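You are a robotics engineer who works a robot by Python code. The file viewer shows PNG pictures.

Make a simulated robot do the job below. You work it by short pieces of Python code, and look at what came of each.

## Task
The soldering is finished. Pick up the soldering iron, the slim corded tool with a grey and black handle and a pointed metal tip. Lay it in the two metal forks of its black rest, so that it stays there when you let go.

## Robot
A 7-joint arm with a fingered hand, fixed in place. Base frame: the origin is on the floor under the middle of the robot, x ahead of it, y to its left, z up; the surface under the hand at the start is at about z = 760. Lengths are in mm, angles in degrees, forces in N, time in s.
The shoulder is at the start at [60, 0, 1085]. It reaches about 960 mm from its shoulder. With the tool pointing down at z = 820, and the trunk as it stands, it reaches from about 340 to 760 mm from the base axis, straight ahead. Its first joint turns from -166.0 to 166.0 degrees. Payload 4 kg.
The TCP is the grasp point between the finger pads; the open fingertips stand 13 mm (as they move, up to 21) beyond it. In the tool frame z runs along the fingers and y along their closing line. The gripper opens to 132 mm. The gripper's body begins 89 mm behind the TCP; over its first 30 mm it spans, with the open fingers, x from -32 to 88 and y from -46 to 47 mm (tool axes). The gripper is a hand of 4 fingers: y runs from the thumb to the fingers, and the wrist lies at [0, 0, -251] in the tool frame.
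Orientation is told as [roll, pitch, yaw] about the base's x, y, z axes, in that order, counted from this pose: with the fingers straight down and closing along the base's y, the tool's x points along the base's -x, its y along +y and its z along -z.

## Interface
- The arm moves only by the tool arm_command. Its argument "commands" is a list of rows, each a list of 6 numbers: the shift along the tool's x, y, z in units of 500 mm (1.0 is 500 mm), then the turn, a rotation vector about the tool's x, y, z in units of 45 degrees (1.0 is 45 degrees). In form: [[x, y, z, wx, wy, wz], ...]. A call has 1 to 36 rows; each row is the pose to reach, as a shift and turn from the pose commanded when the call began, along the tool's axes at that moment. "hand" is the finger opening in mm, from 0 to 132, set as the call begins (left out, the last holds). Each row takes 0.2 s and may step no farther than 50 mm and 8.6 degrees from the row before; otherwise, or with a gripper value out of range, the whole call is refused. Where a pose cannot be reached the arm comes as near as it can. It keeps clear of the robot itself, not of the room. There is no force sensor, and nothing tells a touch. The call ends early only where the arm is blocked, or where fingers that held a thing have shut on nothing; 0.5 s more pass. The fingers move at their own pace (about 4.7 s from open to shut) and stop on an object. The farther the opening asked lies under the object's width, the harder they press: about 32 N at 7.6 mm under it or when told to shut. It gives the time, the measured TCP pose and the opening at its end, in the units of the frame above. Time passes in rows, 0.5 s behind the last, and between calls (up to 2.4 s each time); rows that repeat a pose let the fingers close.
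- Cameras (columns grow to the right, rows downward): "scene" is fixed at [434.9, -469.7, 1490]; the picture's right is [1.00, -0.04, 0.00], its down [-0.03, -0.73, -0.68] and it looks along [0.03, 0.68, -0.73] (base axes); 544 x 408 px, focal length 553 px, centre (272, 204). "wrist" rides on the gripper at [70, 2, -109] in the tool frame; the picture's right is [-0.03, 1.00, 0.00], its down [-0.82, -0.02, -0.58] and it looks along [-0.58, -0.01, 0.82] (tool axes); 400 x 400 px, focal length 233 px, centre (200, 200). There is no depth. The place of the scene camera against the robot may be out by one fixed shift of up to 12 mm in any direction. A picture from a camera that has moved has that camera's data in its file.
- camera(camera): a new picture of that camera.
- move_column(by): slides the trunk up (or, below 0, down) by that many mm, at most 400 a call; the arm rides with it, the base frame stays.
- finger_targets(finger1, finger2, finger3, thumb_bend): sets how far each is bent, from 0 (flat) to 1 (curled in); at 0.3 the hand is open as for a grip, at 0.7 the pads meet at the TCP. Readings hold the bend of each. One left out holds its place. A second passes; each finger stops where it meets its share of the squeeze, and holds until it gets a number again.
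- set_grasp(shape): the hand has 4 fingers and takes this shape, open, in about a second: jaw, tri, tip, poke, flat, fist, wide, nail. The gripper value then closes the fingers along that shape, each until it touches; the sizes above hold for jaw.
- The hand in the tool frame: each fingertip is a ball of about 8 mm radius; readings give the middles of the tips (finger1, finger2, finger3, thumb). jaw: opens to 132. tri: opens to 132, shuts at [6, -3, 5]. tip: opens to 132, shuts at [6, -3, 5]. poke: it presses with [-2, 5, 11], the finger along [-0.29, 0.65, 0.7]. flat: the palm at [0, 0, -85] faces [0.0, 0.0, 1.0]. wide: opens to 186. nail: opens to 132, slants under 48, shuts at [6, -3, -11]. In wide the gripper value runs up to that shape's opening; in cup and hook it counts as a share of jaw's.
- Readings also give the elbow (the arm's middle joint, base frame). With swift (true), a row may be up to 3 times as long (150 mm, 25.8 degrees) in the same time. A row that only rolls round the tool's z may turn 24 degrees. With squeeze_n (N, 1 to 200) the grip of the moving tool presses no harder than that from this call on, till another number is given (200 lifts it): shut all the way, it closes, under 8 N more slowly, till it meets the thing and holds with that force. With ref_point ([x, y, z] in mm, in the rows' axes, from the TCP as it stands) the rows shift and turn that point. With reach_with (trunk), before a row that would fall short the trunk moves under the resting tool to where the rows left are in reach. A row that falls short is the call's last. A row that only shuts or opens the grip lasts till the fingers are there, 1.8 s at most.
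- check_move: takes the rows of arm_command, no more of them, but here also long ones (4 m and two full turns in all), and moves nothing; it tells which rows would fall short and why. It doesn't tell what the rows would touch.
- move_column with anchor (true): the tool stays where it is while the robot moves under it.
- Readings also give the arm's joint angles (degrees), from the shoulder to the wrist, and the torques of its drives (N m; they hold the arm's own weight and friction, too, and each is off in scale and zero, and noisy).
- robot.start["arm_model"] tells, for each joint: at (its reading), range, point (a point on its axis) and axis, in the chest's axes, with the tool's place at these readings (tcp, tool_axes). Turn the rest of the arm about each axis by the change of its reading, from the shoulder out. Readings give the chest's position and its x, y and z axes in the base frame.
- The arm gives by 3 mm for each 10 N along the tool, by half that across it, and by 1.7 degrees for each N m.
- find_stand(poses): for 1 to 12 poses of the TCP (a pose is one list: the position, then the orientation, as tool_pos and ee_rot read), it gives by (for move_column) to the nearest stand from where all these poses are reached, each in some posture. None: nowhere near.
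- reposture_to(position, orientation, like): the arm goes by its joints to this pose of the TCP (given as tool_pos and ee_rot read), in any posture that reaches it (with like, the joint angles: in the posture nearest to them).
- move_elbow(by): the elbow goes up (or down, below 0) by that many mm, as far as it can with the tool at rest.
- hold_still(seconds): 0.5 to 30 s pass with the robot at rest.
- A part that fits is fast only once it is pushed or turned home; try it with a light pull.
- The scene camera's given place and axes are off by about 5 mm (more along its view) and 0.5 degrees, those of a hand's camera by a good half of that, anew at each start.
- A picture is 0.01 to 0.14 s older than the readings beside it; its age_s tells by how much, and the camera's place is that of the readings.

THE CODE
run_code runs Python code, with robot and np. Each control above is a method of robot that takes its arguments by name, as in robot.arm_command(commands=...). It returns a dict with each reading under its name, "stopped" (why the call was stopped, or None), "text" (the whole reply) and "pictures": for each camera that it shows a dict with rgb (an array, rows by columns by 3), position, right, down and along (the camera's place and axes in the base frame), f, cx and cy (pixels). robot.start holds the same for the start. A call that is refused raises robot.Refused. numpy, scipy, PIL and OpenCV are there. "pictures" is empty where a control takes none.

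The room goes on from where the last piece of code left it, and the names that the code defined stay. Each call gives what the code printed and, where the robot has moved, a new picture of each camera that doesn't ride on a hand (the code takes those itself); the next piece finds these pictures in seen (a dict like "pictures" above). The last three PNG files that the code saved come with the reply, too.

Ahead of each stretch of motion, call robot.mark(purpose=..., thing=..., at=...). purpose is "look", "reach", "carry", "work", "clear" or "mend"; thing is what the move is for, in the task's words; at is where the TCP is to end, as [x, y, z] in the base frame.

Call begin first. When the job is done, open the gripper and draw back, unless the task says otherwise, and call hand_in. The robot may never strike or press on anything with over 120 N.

Request:
begin()

```text
The code runs in /workdir/runs/start0.
time: 0.0
tool_pos: [449.2, 262.3, 1053.5]
ee_rot: [-0.1, 0.0, 0.0]
opening: 131.7
shape: jaw
bend: [0.3, 0.3, 0.3, 0.3]
fingertips: [[17.8, 74.3, 4.9], [-18.4, 74.0, 5.0], [-17.9, -73.9, 5.2], [17.7, -73.3, 5.4]]
joint angles: [-32.1, 19.3, 2.5, 97.7, -0.9, 63.0, -55.1]
joint torques: [1.25, -14.05, 1.81, -5.95, -0.14, 0.11, -0.18]
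elbow: [193.4, 83.3, 1418.6]
trunk travel left (down, up): [-530.0, 60.0]
chest position: [0.3, 0.6, 1085.0]
chest axes: [[1.0, -0.0002, -0.0002], [0.0002, 1.0, -0.0001], [0.0002, 0.0001, 1.0]]
at 0 s; pictures: scene
```

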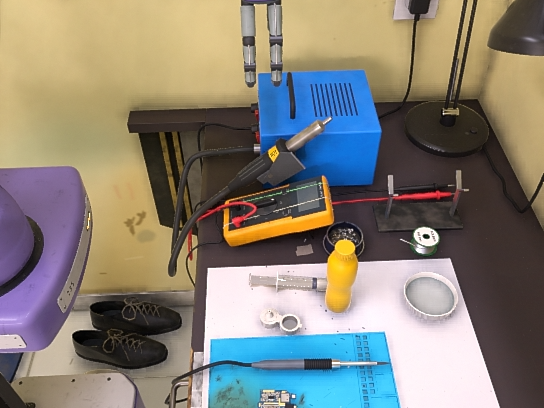

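```python
from PIL import Image
import json
print(robot.start.keys())
print(robot.start['arm_model'])
s=robot.camera(camera='scene'); w=robot.camera(camera='wrist')
S=s['pictures']['scene']; W0=w['pictures']['wrist']
for P in (S,W0): print({k:v for k,v in P.items() if k!='rgb'})
Image.fromarray(S['rgb']).resize((1632,1224),Image.LANCZOS).save('s.png')
Image.fromarray(W0['rgb']).resize((1200,1200),Image.LANCZOS).save('w.png')
```

```text
dict_keys(['stopped', 'text', 'time', 'tool_pos', 'ee_rot', 'opening', 'shape', 'bend', 'fingertips', 'joint angles', 'joint torques', 'elbow', 'trunk travel left (down, up)', 'chest position', 'chest axes', 'pictures', 'arm_model'])
{'at': [-32.1, 19.28, 2.45, 97.69, -0.91, 63.05, -55.15], 'range': [[-164.0, 164.0], [-84.0, 118.0], [-147.0, 147.0], [2.0, 147.0], [-164.0, 164.0], [-115.0, 115.0], [-172.0, 172.0]], 'point': [[59.9, -0.1, -165.4], [59.8, -0.1, 0.2], [90.8, 19.4, 104.9], [192.2, 84.9, 336.8], [283.9, 147.9, 322.3], [448.3, 262.3, 220.5], [448.3, 262.3, 150.5]], 'axis': [[0.0002, 0.0001, -1.0], [-0.5314, 0.8471, 0.0], [0.2795, 0.1754, 0.944], [-0.5652, 0.8249, 0.0141], [0.7318, 0.5092, -0.453], [-0.5711, 0.8208, -0.0001], [0.0003, 0.0001, -1.0]], 'slides': [False, False, False, False, False, False, False], 'tcp': [448.4, 262.4, -30.8], 'tool_axes': [[-1.0, 0.0004, -0.0003], [0.0004, 1.0, 0.0001], [0.0003, 0.0001, -1.0]]}
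{'position': array([ 434.9, -469.7, 1490. ]), 'right': array([ 0.9991, -0.0431,  0.    ]), 'down': array([-0.0315, -0.7282, -0.6846]), 'along': array([ 0.0295,  0.684 , -0.7289]), 'f': 552.8, 'cx': 272.0, 'cy': 204.0, 'age_s': 0.05}
{'position': array([ 378.7,  263.5, 1161.9]), 'right': array([ 2.560e-02,  9.997e-01, -7.000e-04]), 'down': array([ 0.8155, -0.0205,  0.5785]), 'along': array([ 0.5783, -0.0154, -0.8158]), 'f': 232.6, 'cx': 200.0, 'cy': 200.0, 'age_s': 0.039}
at 0 s; pictures: s.png, w.png
```

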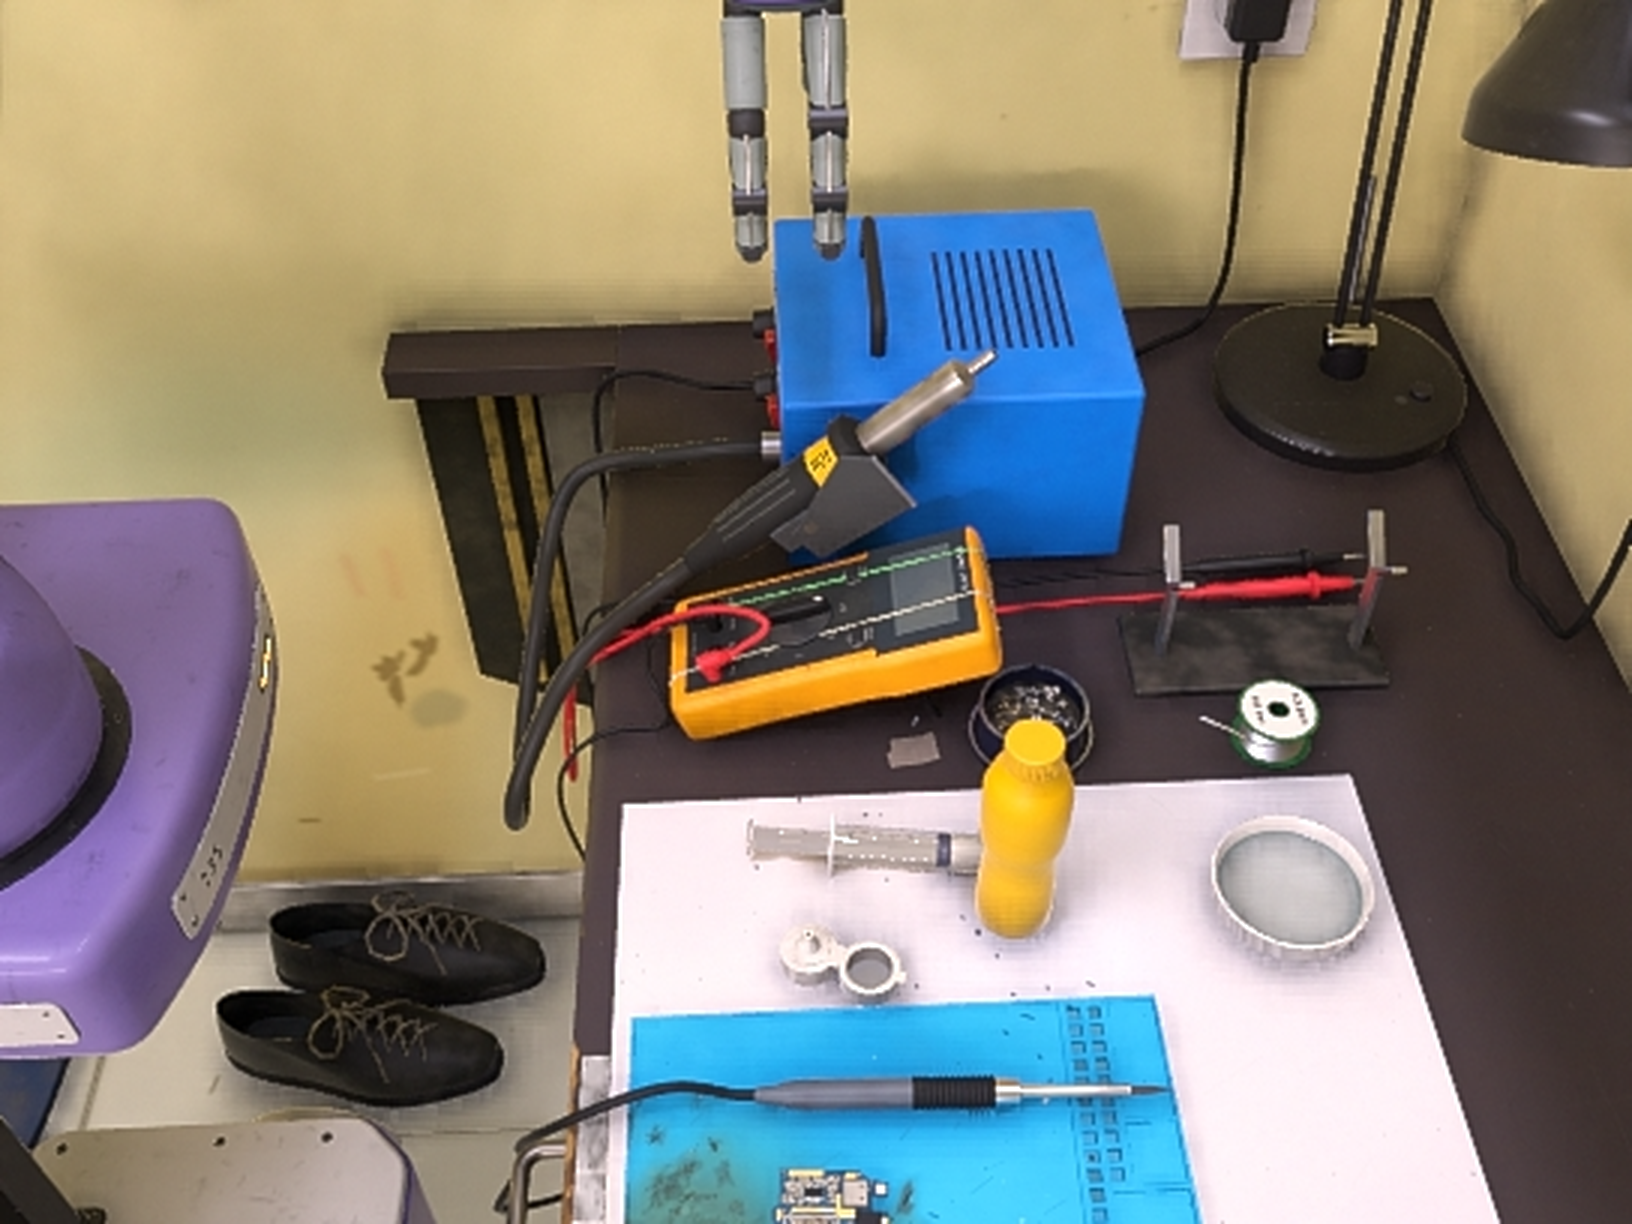

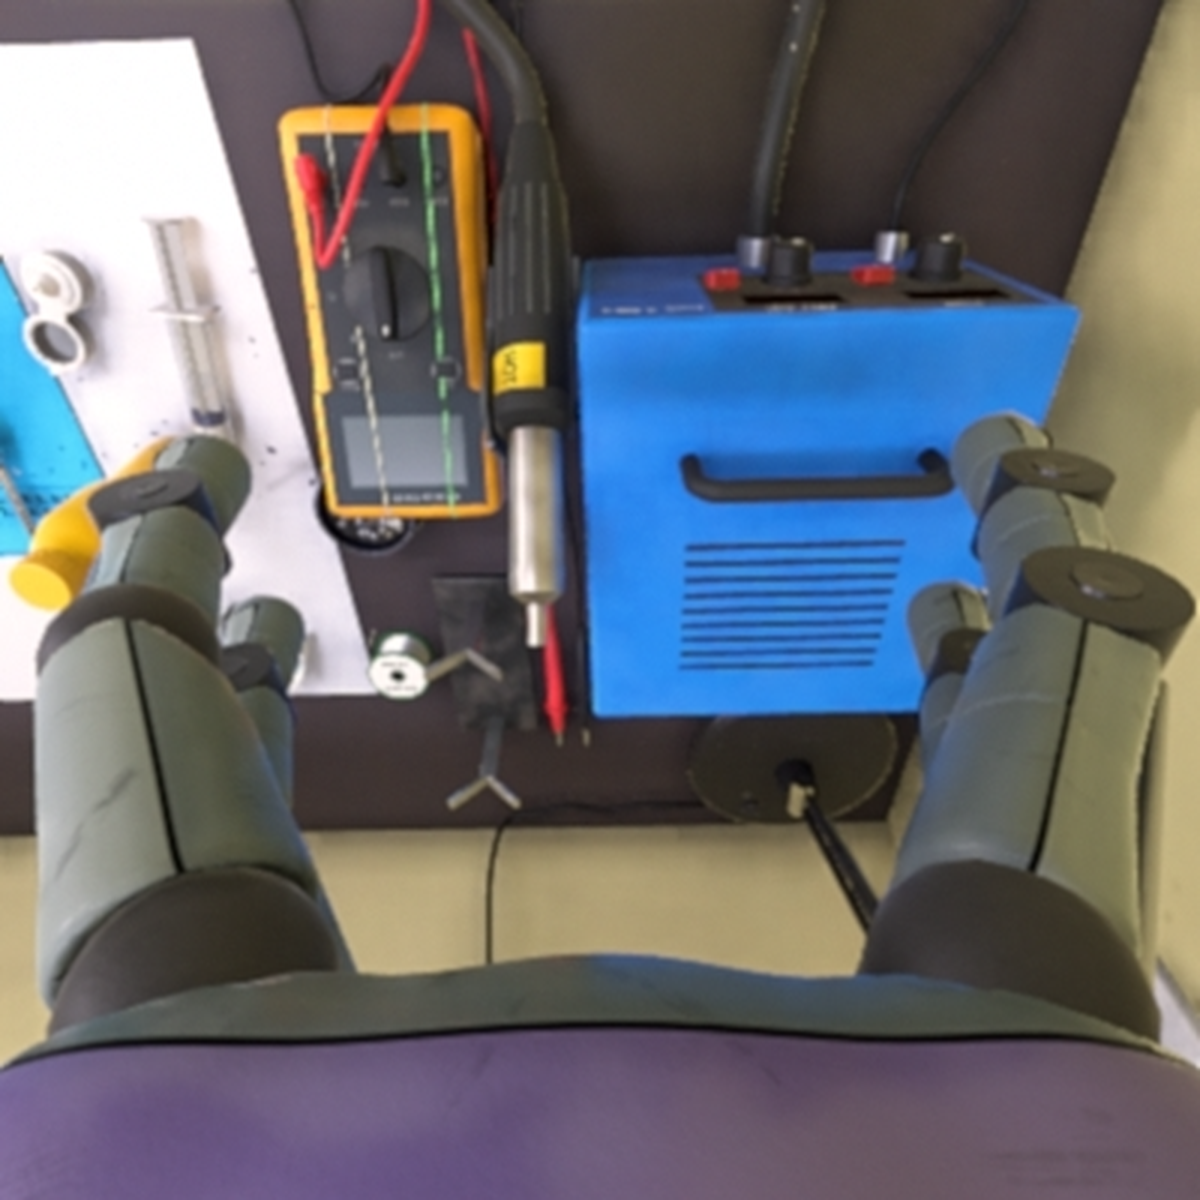

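```python
from PIL import ImageDraw
def crop(P,box,sc,name,grid=10):
    im=Image.fromarray(P['rgb']).crop(box).resize(((box[2]-box[0])*sc,(box[3]-box[1])*sc),Image.BICUBIC)
    d=ImageDraw.Draw(im)
    for u in range((box[0]//grid+1)*grid,box[2],grid):
        d.line([((u-box[0])*sc,0),((u-box[0])*sc,8)],fill='red'); d.text(((u-box[0])*sc+2,8),str(u),fill='red')
    for v in range((box[1]//grid+1)*grid,box[3],grid):
        d.line([(0,(v-box[1])*sc),(8,(v-box[1])*sc)],fill='red'); d.text((10,(v-box[1])*sc-4),str(v),fill='red')
    im.save(name); return im
def ray(P,u,v):
    d=P['along']+P['right']*(u-P['cx'])/P['f']+P['down']*(v-P['cy'])/P['f']
    return np.array(P['position'],float),d/np.linalg.norm(d)
def onz(P,u,v,z):
    o,d=ray(P,u,v); return o+d*(z-o[2])/d[2]
def proj(P,X):
    q=np.array(X,float)-P['position']; z=q@P['along']
    return np.array([P['cx']+P['f']*(q@P['right'])/z,P['cy']+P['f']*(q@P['down'])/z])
def tri(*obs):
    A=np.zeros((3,3));b=np.zeros(3);R=[]
    for P,u,v in obs:
        o,d=ray(P,u,v);M=np.eye(3)-np.outer(d,d);A+=M;b+=M@o;R.append((M,o))
    X=np.linalg.solve(A,b)
    return X.round(1),[round(float(np.linalg.norm(M@(X-o))),1) for M,o in R]
np.set_printoptions(suppress=True,precision=2)
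crop(S,(360,155,480,265),10,'a.png')
crop(W0,(110,180,210,280),12,'b.png')
crop(S,(230,330,410,400),8,'c.png')
```

```text
at 0 s; pictures: a.png, b.png, c.png
```

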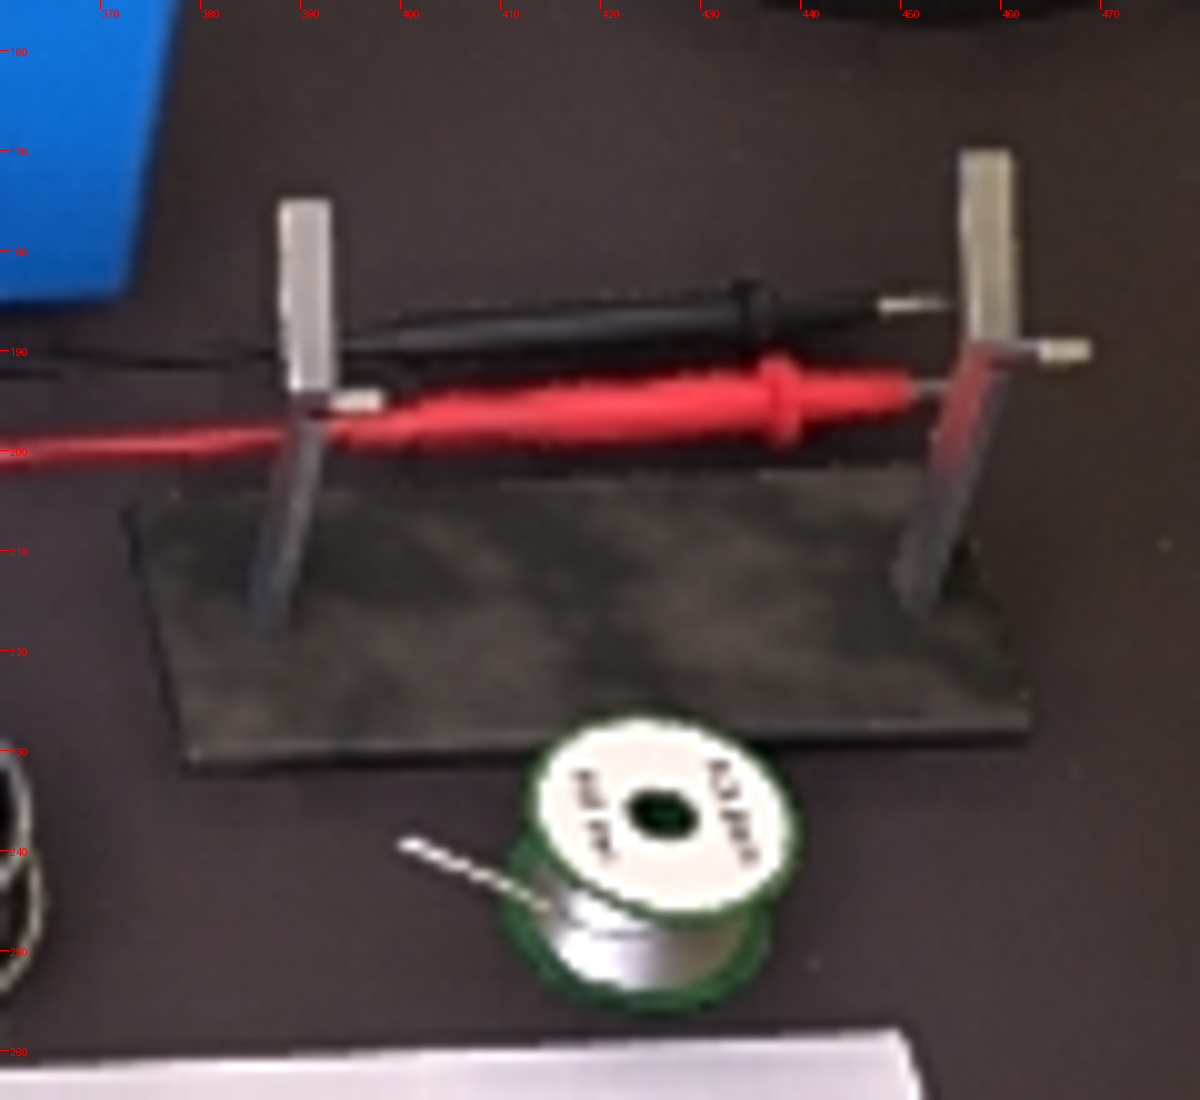

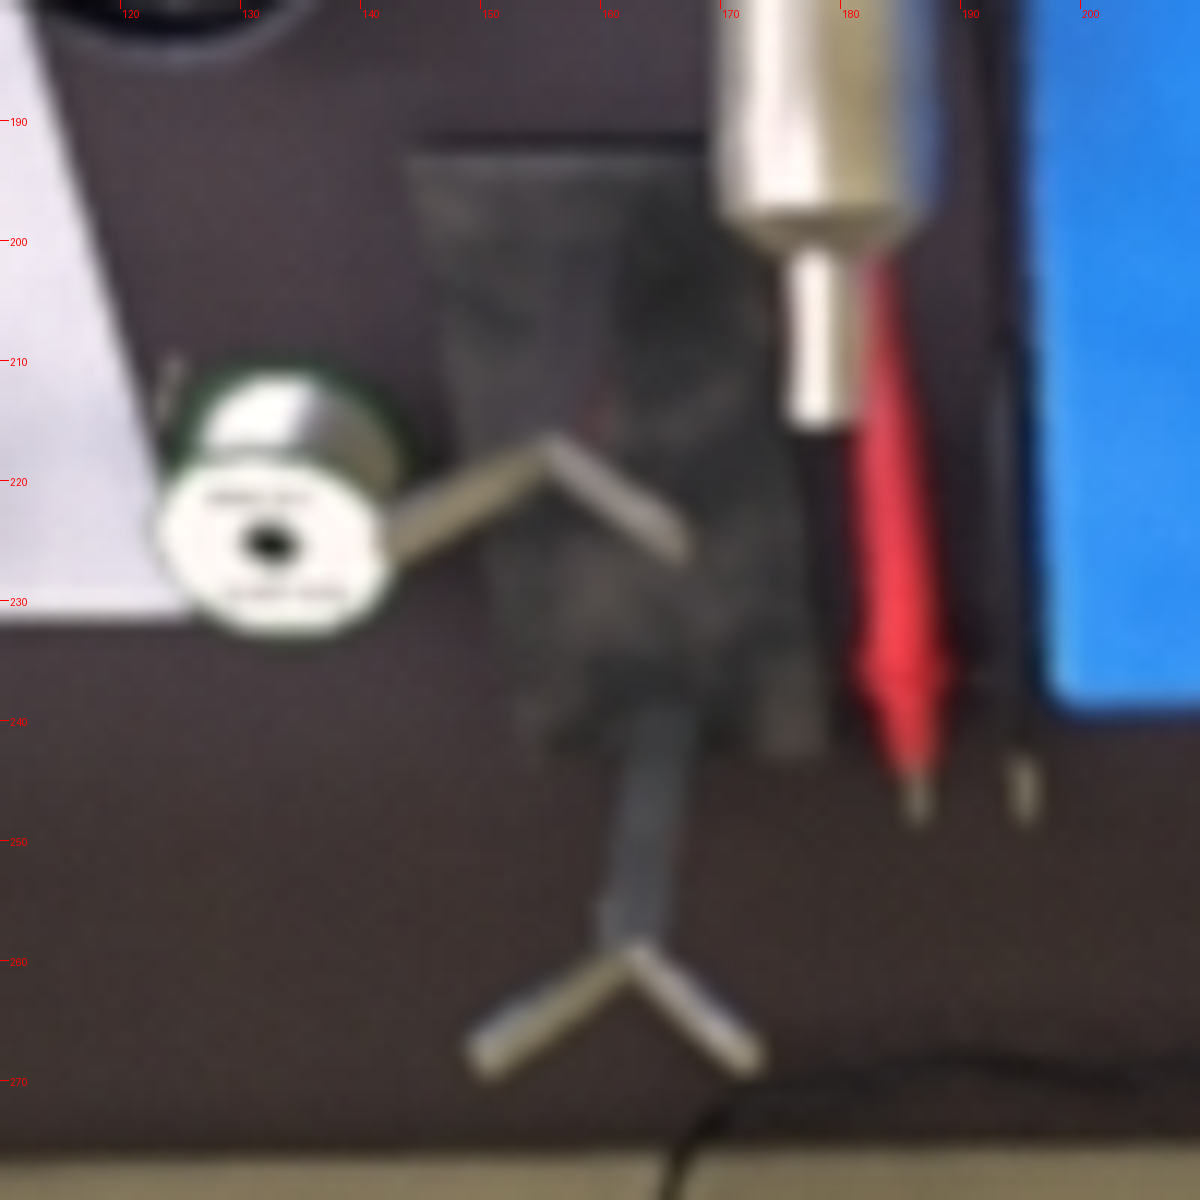

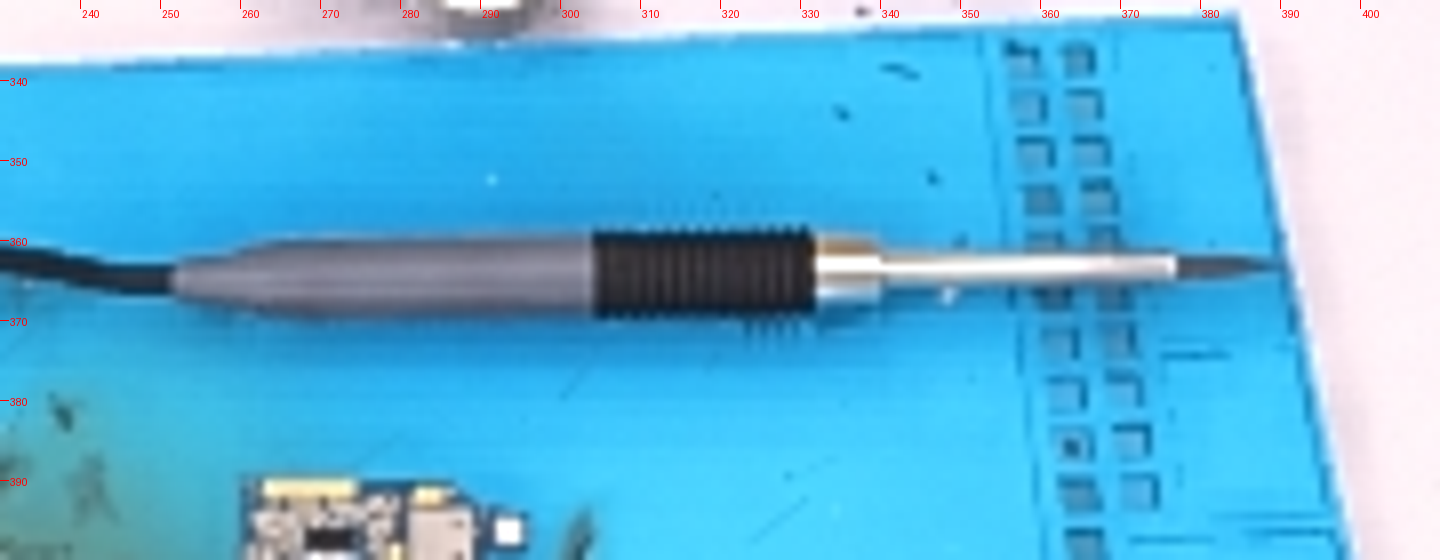

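```python
pts={'nearV':((391,194.5),(156,217.3)),'nearL':((390.5,175),(166.5,225.5)),'nearR':((395.8,195),(142,226)),
'farV':((459.3,189.5),(162.7,260)),'farL':((458.5,170),(172.5,268.2)),'farR':((466.5,190),(150.3,268.3)),
'spool':((426.2,236.5),(132.6,225.3)),'baseNR':((378.7,230.5),(144,193.3)),'baseFR':((463,226.8),(154,243.5)),
'blacktip':((455,185.3),(195.5,248.5)),'paperNL':((207.5,267.7),(64,13)),'paperFL':((450,258),(129,231.5)),
'bottletop':((345,247),(13,194)),'boxNR':((260.5,134.3),(194,107)),'boxFR':((381,131),(197.5,239)),'boxNL':((258.3,73.5),(359.5,103)),'nozzle':((331.5,118),(178.6,215.5))}
for k,(a,b) in pts.items(): print(k,tri((S,*a),(W0,*b)))
for k,p in {'tail':(251.5,365),'grey/black':(304,364.2),'black/collar':(332,364),'collar end':(340,363.7),'shaft end':(377,363.3),'tip':(390,363)}.items():
    print(k,onz(S,*p,771))
# fingertips check
def Rt(rot):
    from scipy.spatial.transform import Rotation as Ro
    return Ro.from_euler('xyz',rot,degrees=True).as_matrix()@np.diag([-1,1,-1])
for f in robot.start['fingertips']:
    X=np.array(robot.start['tool_pos'])+Rt(robot.start['ee_rot'])@np.array(f)
    print(X,proj(S,X),proj(W0,X))
crop(S,(225,0,305,100),10,'a.png')
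crop(S,(130,100,290,408),4,'b.png',20)
```

```text
nearV (array([662.7, 172.2, 818.6]), [1.8, 1.8])
nearL (array([662.7, 195.1, 842.4]), [1.6, 1.6])
nearR (array([663.2, 149.6, 841.2]), [1.1, 1.1])
farV (array([778. , 172.3, 825.1]), [1.9, 1.9])
farL (array([777.5, 196. , 847.8]), [2.0, 2.0])
farR (array([777.8, 149.1, 847.1]), [2.1, 2.1])
spool (array([714.9, 108.3, 781.4]), [2.2, 2.2])
baseNR (array([644.1, 141.1, 762.5]), [1.8, 1.8])
baseFR (array([790.8, 141.6, 763.3]), [2.4, 2.4])
blacktip (array([804.7, 241.5, 766.6]), [0.5, 0.5])
paperNL (array([351.1,  79.2, 757.3]), [1.5, 1.5])
paperFL (array([756.6,  84.4, 753.4]), [0.5, 0.5])
bottletop (array([553.3,   1.1, 896.1]), [2.4, 2.4])
boxNR (array([445.4, 255.1, 889.8]), [1.4, 1.4])
boxFR (array([650.1, 252.8, 890.9]), [1.4, 1.4])
boxNL (array([446.6, 440.8, 886.6]), [1.3, 1.3])
nozzle (array([560.4, 232.3, 938.5]), [0.4, 0.4])
tail [ 421.95 -102.94  771.  ]
grey/black [ 495.54 -104.91  771.  ]
black/collar [ 534.81 -106.3   771.  ]
collar end [ 546.08 -106.33  771.  ]
shaft end [ 598.07 -107.97  771.  ]
tip [ 616.4 -108.3  771. ]
[ 431.4   336.59 1048.47] [247.79  23.73] [342.17 153.93]
[ 467.6   336.29 1048.37] [270.69  23.39] [322.28 208.67]
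[ 467.1   188.39 1048.43] [274.72  76.74] [ 83.19 212.83]
[ 431.5   188.99 1048.23] [249.25  77.25] [ 63.42 160.42]
at 0 s; pictures: a.png, b.png
```

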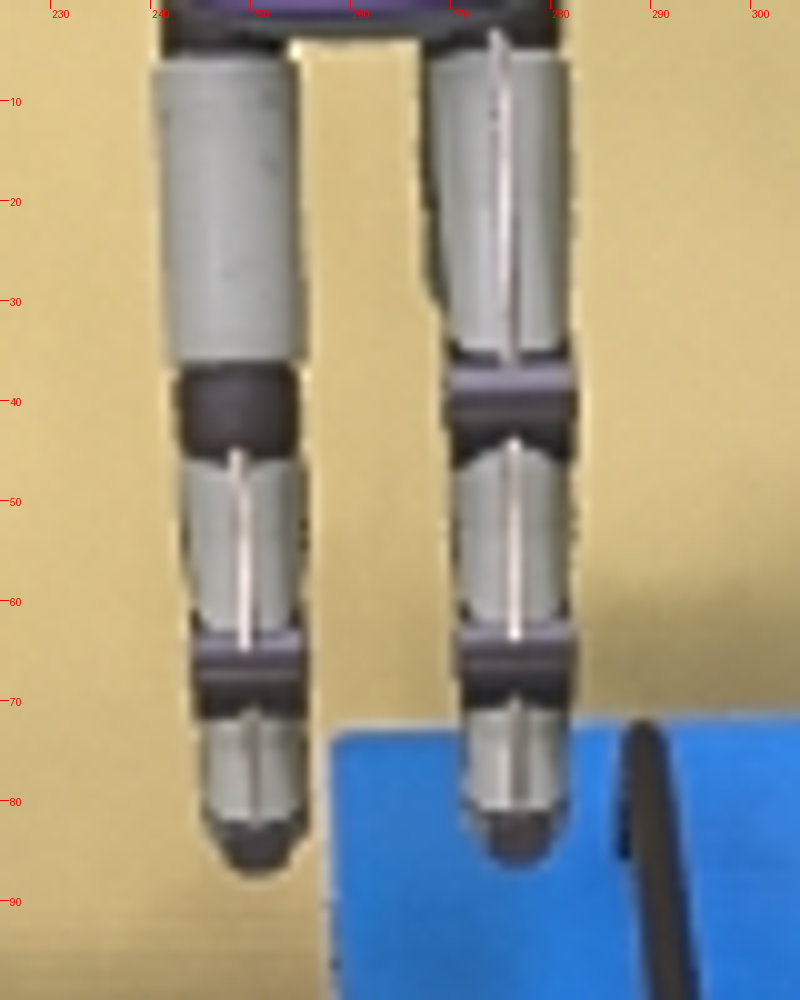

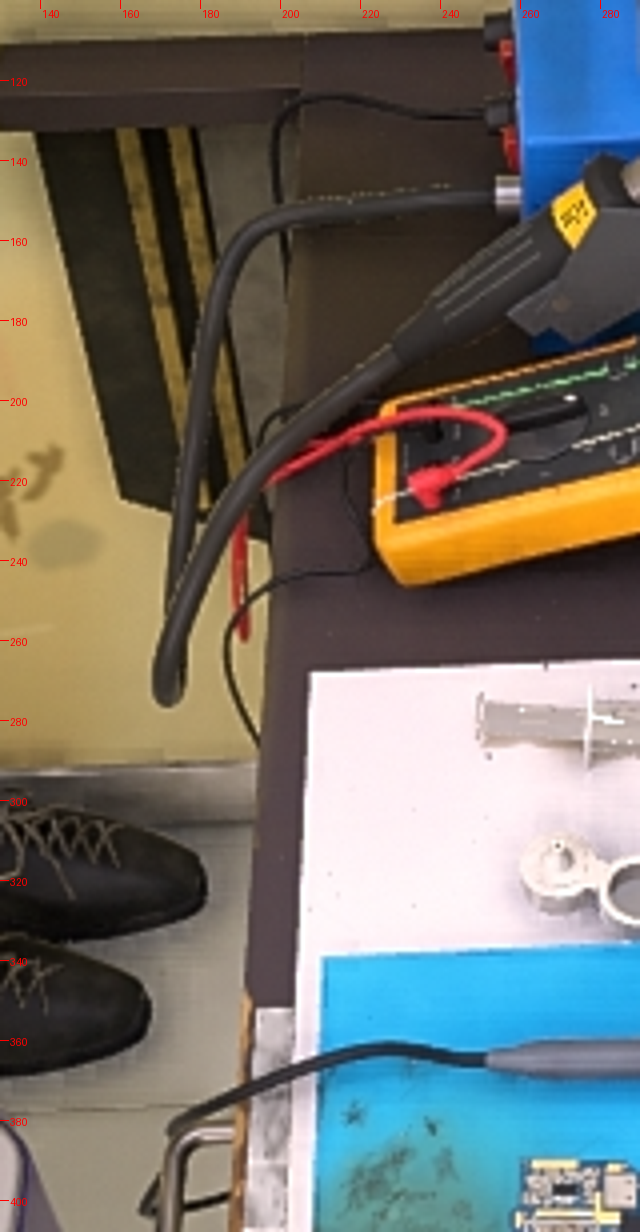

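```python
crop(S,(400,0,544,170),7,'a.png')
crop(W0,(220,225,320,335),10,'b.png')
print('lamp base',tri((S,449.5,112),(W0,266,266)))
print('corner',tri((S,478,99.5),(W0,296,273)))
for t in (550,600,650,700,750,800,850):
    o,d=ray(S,488,44); print(t,o+d*t/(d@S['along']))
print(robot.find_stand(poses=[[504,-105,772,0,0,0],[710,172,830,0,0,0],[710,172,930,0,0,0],[600,50,960,0,0,0]])['text'])
```

```text
lamp base (array([828.8, 408.6, 805.2]), [2.1, 2.1])
corner (array([935.9, 522. , 747.8]), [3.9, 3.9])
550 [ 670.85   13.15 1198.09]
600 [ 692.3    57.04 1171.56]
650 [ 713.75  100.94 1145.02]
700 [ 735.2   144.83 1118.48]
750 [ 756.65  188.73 1091.94]
800 [ 778.1   232.63 1065.41]
850 [ 799.54  276.52 1038.87]
by: None
at 0 s; pictures: scene, a.png, b.png
```

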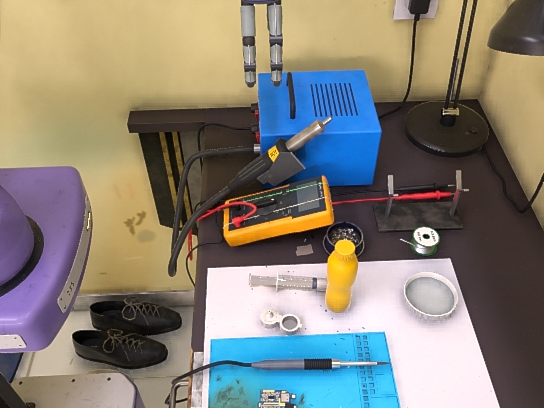

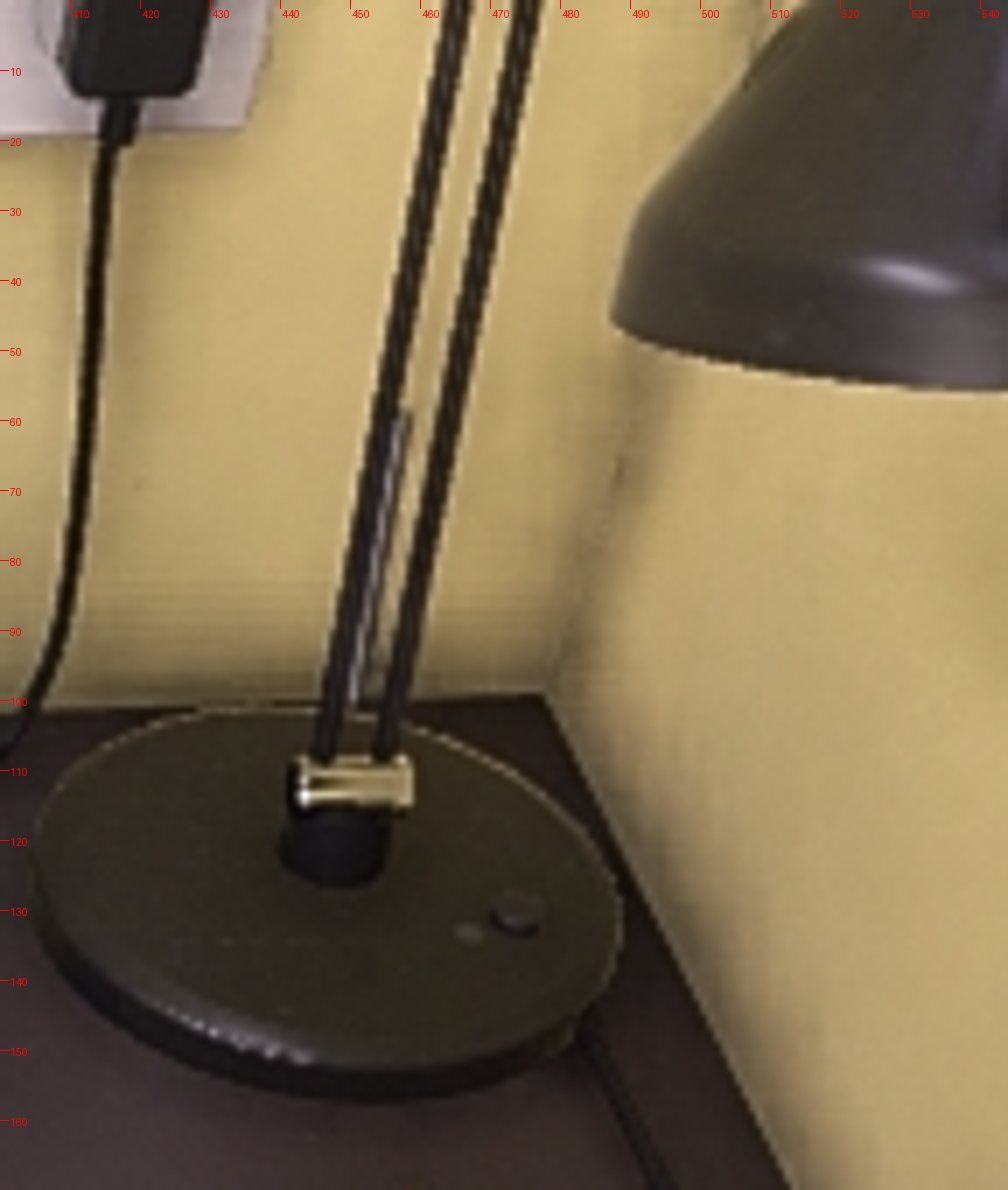

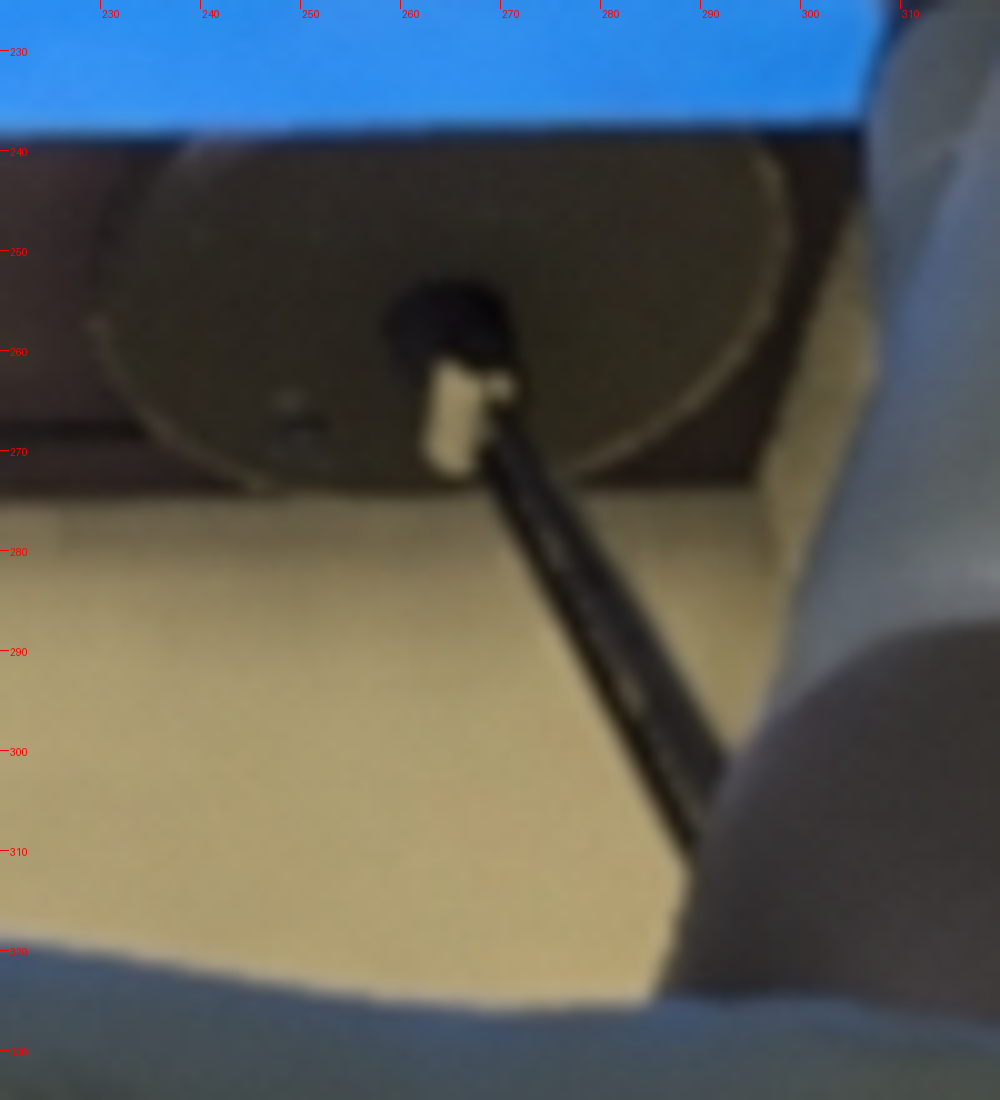

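```python
for p in [[504,-105,772,0,0,0],[710,172,830,0,0,0],[710,172,880,0,0,0],[710,172,930,0,0,0],[600,50,960,0,0,0],[710,172,880,0,-12,0],[710,172,830,0,-12,0],[620,172,830,0,0,0],[710,172,830,25,0,0],[710,172,880,25,0,0]]:
    r=robot.find_stand(poses=[p]); print(p,r['text'])
```

```text
[504, -105, 772, 0, 0, 0] by: 0.0
[710, 172, 830, 0, 0, 0] by: None
[710, 172, 880, 0, 0, 0] by: None
[710, 172, 930, 0, 0, 0] by: None
[600, 50, 960, 0, 0, 0] by: 0.0
[710, 172, 880, 0, -12, 0] by: 0.0
[710, 172, 830, 0, -12, 0] by: 0.0
[620, 172, 830, 0, 0, 0] by: 0.0
[710, 172, 830, 25, 0, 0] by: 0.0
[710, 172, 880, 25, 0, 0] by: 0.0
at 0 s; pictures: scene
```

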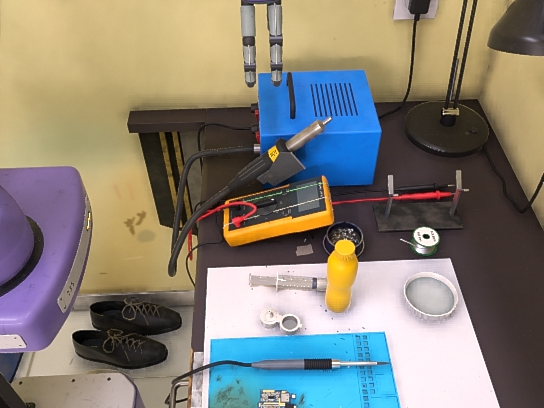

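```python
from scipy.spatial.transform import Rotation as Ro, Slerp
cmd_p=np.array(robot.start['tool_pos'],float); cmd_R=Rt(robot.start['ee_rot'])
def row(p,R):
    return list(cmd_R.T@(np.array(p,float)-cmd_p)/500)+list(Ro.from_matrix(cmd_R.T@R).as_rotvec(degrees=True)/45)
print(robot.check_move(commands=[row([710,172,830],Rt([0,0,0]))])['text'])
print(robot.check_move(commands=[row([710,172,900],Rt([0,0,0]))])['text'])
for y in (-172,0,50,100,172):
    print(y,[(x,robot.find_stand(poses=[[x,y,850,0,0,0]])['by']) for x in (660,670,680,690,700,710,720,730)])
```

```text
every row is in reach
fingertips at the last pose, as now bent (base frame): [[691.0, 246.0, 825.0], [727.0, 246.0, 825.0], [727.0, 98.0, 825.0], [691.0, 98.0, 825.0]]
every row is in reach
fingertips at the last pose, as now bent (base frame): [[691.0, 246.0, 895.0], [727.0, 246.0, 895.0], [727.0, 98.0, 895.0], [691.0, 98.0, 895.0]]
-172 [(660, 0.0), (670, 0.0), (680, 0.0), (690, 0.0), (700, 0.0), (710, None), (720, None), (730, None)]
0 [(660, 0.0), (670, 0.0), (680, 0.0), (690, 0.0), (700, 0.0), (710, 0.0), (720, 0.0), (730, None)]
50 [(660, 0.0), (670, 0.0), (680, 0.0), (690, 0.0), (700, 0.0), (710, 0.0), (720, 0.0), (730, None)]
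100 [(660, 0.0), (670, 0.0), (680, 0.0), (690, 0.0), (700, 0.0), (710, 0.0), (720, 0.0), (730, None)]
172 [(660, 0.0), (670, 0.0), (680, 0.0), (690, 0.0), (700, 0.0), (710, None), (720, None), (730, None)]
at 0 s; pictures: scene
```

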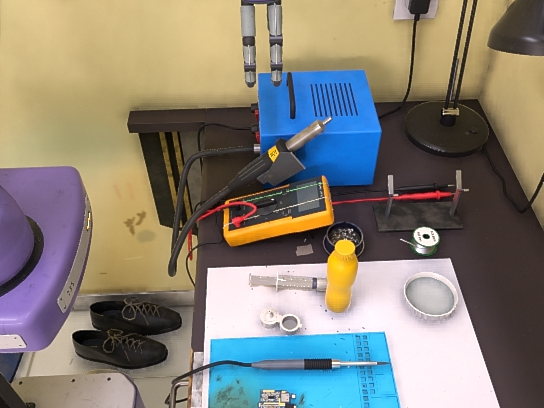

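```python
from math import comb
def bez(ctrl,n,ease=True):
    C=np.array(ctrl,float);k=len(C)-1
    t=np.linspace(0,1,400)
    B=sum(comb(k,i)*((1-t)**(k-i)*t**i)[:,None]*C[i] for i in range(k+1))
    L=np.r_[0,np.cumsum(np.linalg.norm(np.diff(B[:,:3],axis=0),axis=1)+1e-9)]
    u=np.arange(1,n+1)/n
    s=(0.3*u+0.7*(3*u**2-2*u**3)) if ease else u
    return np.stack([np.interp(s*L[-1],L,B[:,j]) for j in range(6)],1)
cmd_e=np.array(robot.start['ee_rot'],float)
def cur(): return list(cmd_p)+list(cmd_e)
def go(poses,**kw):
    global cmd_p,cmd_R,cmd_e,last
    rows=[row(p[:3],Rt(p[3:])) for p in poses]
    r=robot.arm_command(commands=[[float(x) for x in q] for q in rows],**kw)
    cmd_p=np.array(poses[-1][:3],float);cmd_e=np.array(poses[-1][3:],float);cmd_R=Rt(cmd_e);last=r
    print(r['text']);print('stopped',r['stopped']);return r
path=bez([cur(),[455,80,1040,0,0,0],[480,-106,1010,0,0,-1],[494,-106,850,0,0,-1.5]],18)
print(path)
robot.mark(purpose='reach',thing='soldering iron',at=[494,-106,850])
r=go(path,hand=40)
W1=robot.camera(camera='wrist')['pictures']['wrist'];s=robot.camera(camera='scene');S1=s['pictures']['scene'];r1=r
print(s['text'])
crop(W1,(0,0,400,400),3,'w.png',20);crop(S1,(0,0,544,408),3,'s.png',20)
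```

```text
[[ 449.56  251.6  1052.69   -0.09    0.     -0.  ]
 [ 450.19  235.53 1051.39   -0.09    0.     -0.01]
 [ 451.13  214.78 1049.53   -0.08    0.     -0.02]
 [ 452.45  190.04 1047.     -0.07    0.     -0.05]
 [ 454.19  162.02 1043.6    -0.05    0.     -0.09]
 [ 456.4   131.44 1039.1    -0.04    0.     -0.16]
 [ 459.08   99.09 1033.17   -0.03    0.     -0.24]
 [ 462.22   65.78 1025.4    -0.02    0.     -0.34]
 [ 465.8    32.43 1015.32   -0.02    0.     -0.47]
 [ 469.77    0.12 1002.42   -0.01    0.     -0.61]
 [ 474.01  -29.86  986.23   -0.01    0.     -0.76]
 [ 478.33  -55.97  966.58   -0.      0.     -0.92]
 [ 482.49  -76.71  944.     -0.      0.     -1.08]
 [ 486.17  -91.21  920.06   -0.      0.     -1.21]
 [ 489.18  -99.87  896.93   -0.      0.     -1.32]
 [ 491.45 -104.14  876.66   -0.      0.     -1.41]
 [ 493.03 -105.72  860.69   -0.      0.     -1.47]
 [ 494.   -106.    850.      0.      0.     -1.5 ]]
time: 4.2
tool_pos: [494.0, -105.0, 848.3]
ee_rot: [0.0, 0.0, -1.5]
opening: 41.0
shape: jaw
bend: [0.58, 0.58, 0.58, 0.57]
fingertips: [[18.7, 28.3, 5.9], [-17.5, 28.0, 5.2], [-18.3, -29.1, 5.3], [18.0, -27.1, 4.6]]
joint angles: [7.7, 35.6, -7.5, 113.8, 8.5, 31.1, -109.5]
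joint torques: [1.09, -16.73, 1.11, -3.23, -0.13, 0.05, -0.16]
elbow: [299.7, -36.3, 1364.3]
joints allow a turn about the tool's z of: [330.0, -120.0]
trunk travel left (down, up): [-530.0, 60.0]
chest position: [0.2, 0.5, 1085.0]
chest axes: [[1.0, -0.0002, -0.0001], [0.0002, 1.0, 0.0], [0.0001, 0.0, 1.0]]
stopped None
taken
at 4 s; pictures: scene, w.png, s.png
```

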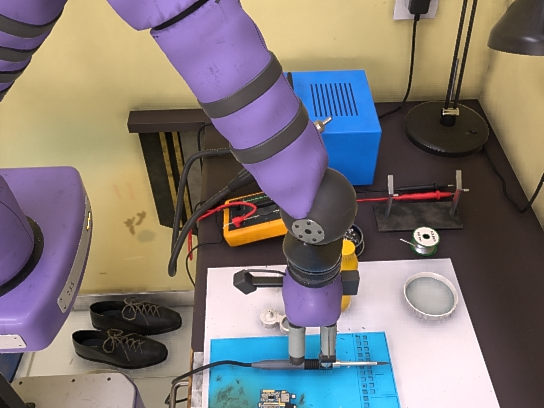

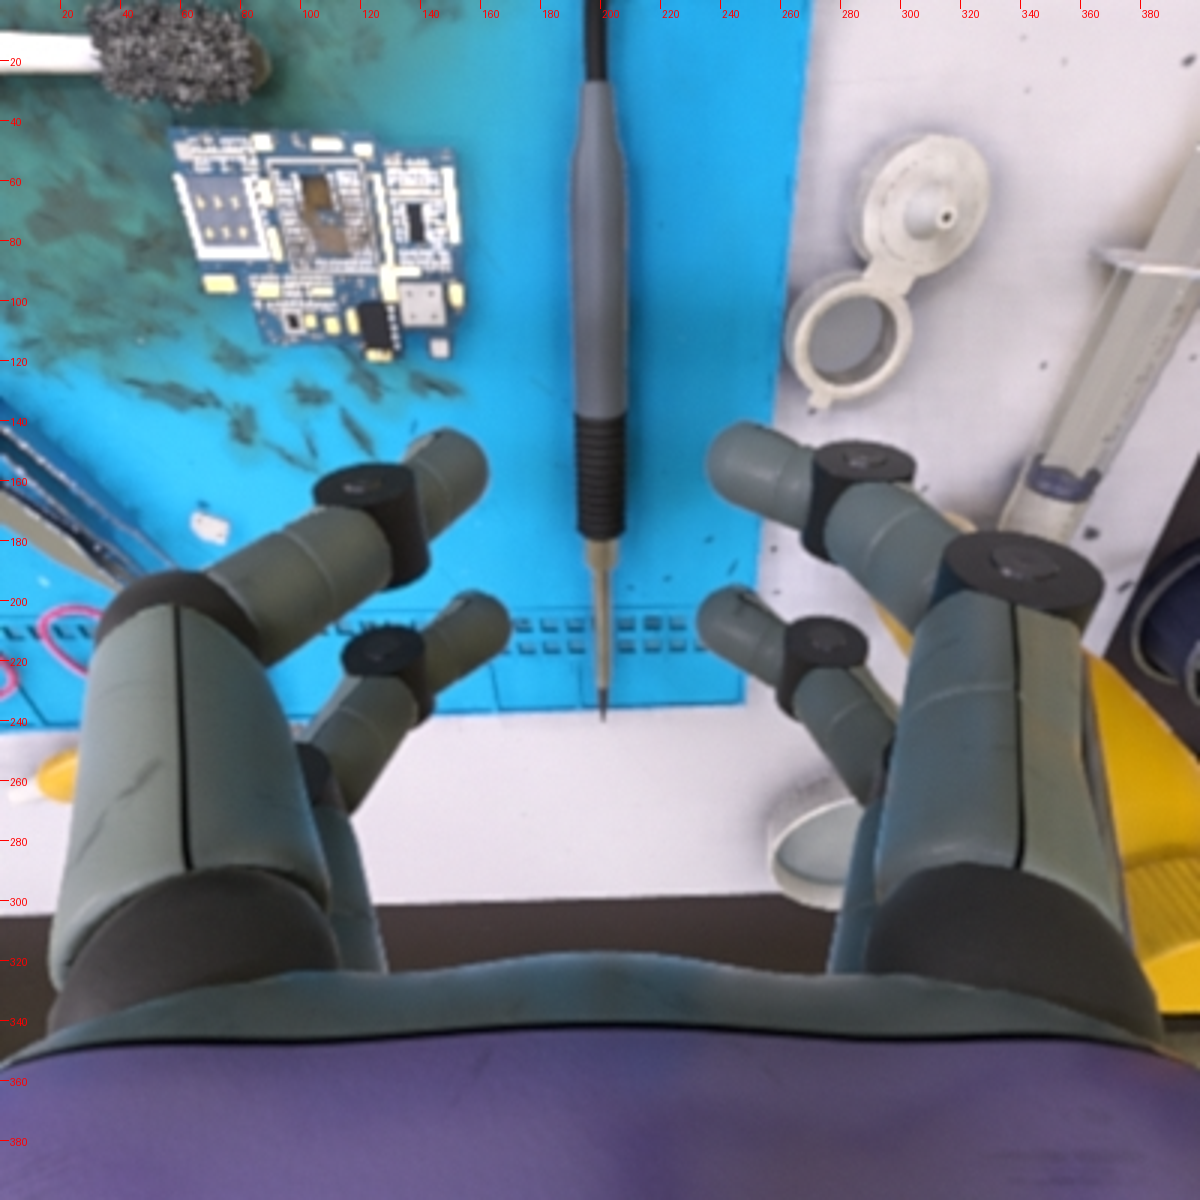

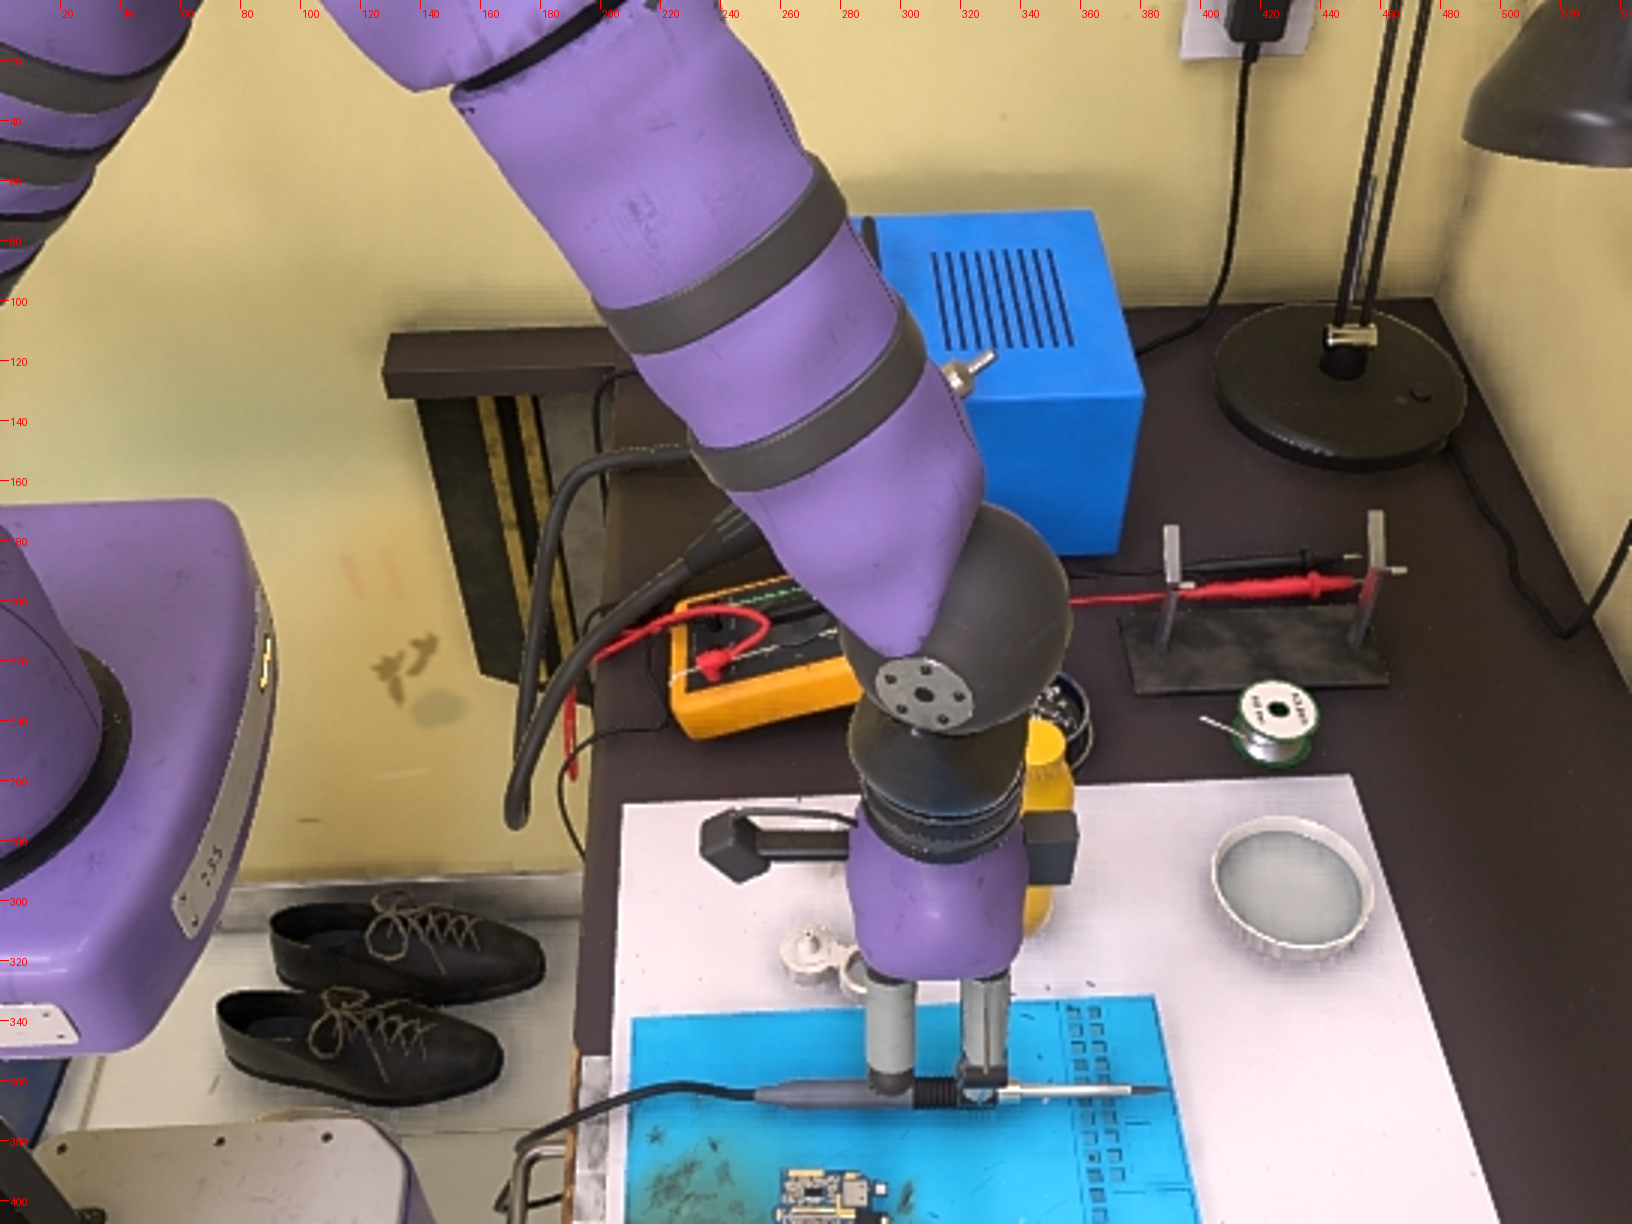

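```python
print({k:v for k,v in W1.items() if k!='rgb'})
crop(W1,(130,10,340,140),7,'a.png')
crop(W1,(130,130,280,250),9,'b.png')
crop(S,(240,265,340,345),12,'c.png')
for f in r1['fingertips']:
    X=np.array(r1['tool_pos'])+Rt(r1['ee_rot'])@np.array(f)
    print(X,proj(S,X),proj(W1,X))
X=np.array(r1['tool_pos'])+Rt(r1['ee_rot'])@np.array([0,0,-251]);print(proj(S,X))
for k,(a,b) in {'tail':((251.5,365),(198.8,27)),'gb':((304,364.2),(200.2,137.5)),'bc':((332,364),(200.2,177.5)),'se':((377,363.3),(201,229)),'tip':((390.3,363),(201,240.5)),'matcorner':((384.7,331.8),(248.3,234.3))}.items():
    print(k,tri((S,*a),(W1,*b)))
```

```text
{'position': array([ 424.5, -102.9,  956.4]), 'right': array([ 0.05,  1.  , -0.  ]), 'down': array([ 0.81, -0.04,  0.58]), 'along': array([ 0.58, -0.03, -0.82]), 'f': 232.6, 'cx': 200.0, 'cy': 200.0, 'age_s': 0.035}
[476.05 -76.22 842.4 ] [289.98 319.8 ] [256.17 152.24]
[512.23 -77.47 843.1 ] [316.96 319.32] [249.09 207.99]
[ 511.53 -134.57  843.  ] [320.84 358.48] [156.27 210.64]
[ 475.3  -131.62  843.7 ] [292.26 357.22] [150.64 156.86]
[316.69 204.04]
tail (array([ 421.1, -103.8,  772.6]), [0.8, 0.8])
gb (array([ 494.3, -105.9,  771.2]), [1.4, 1.4])
bc (array([ 533.4, -107.3,  769.7]), [2.1, 2.1])
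se (array([ 596.9, -109.4,  770. ]), [2.1, 2.1])
tip (array([ 615.6, -109.9,  769.2]), [2.6, 2.6])
matcorner (array([620.2, -53.9, 757.1]), [2.7, 2.7])
at 4 s; pictures: a.png, b.png, c.png
```

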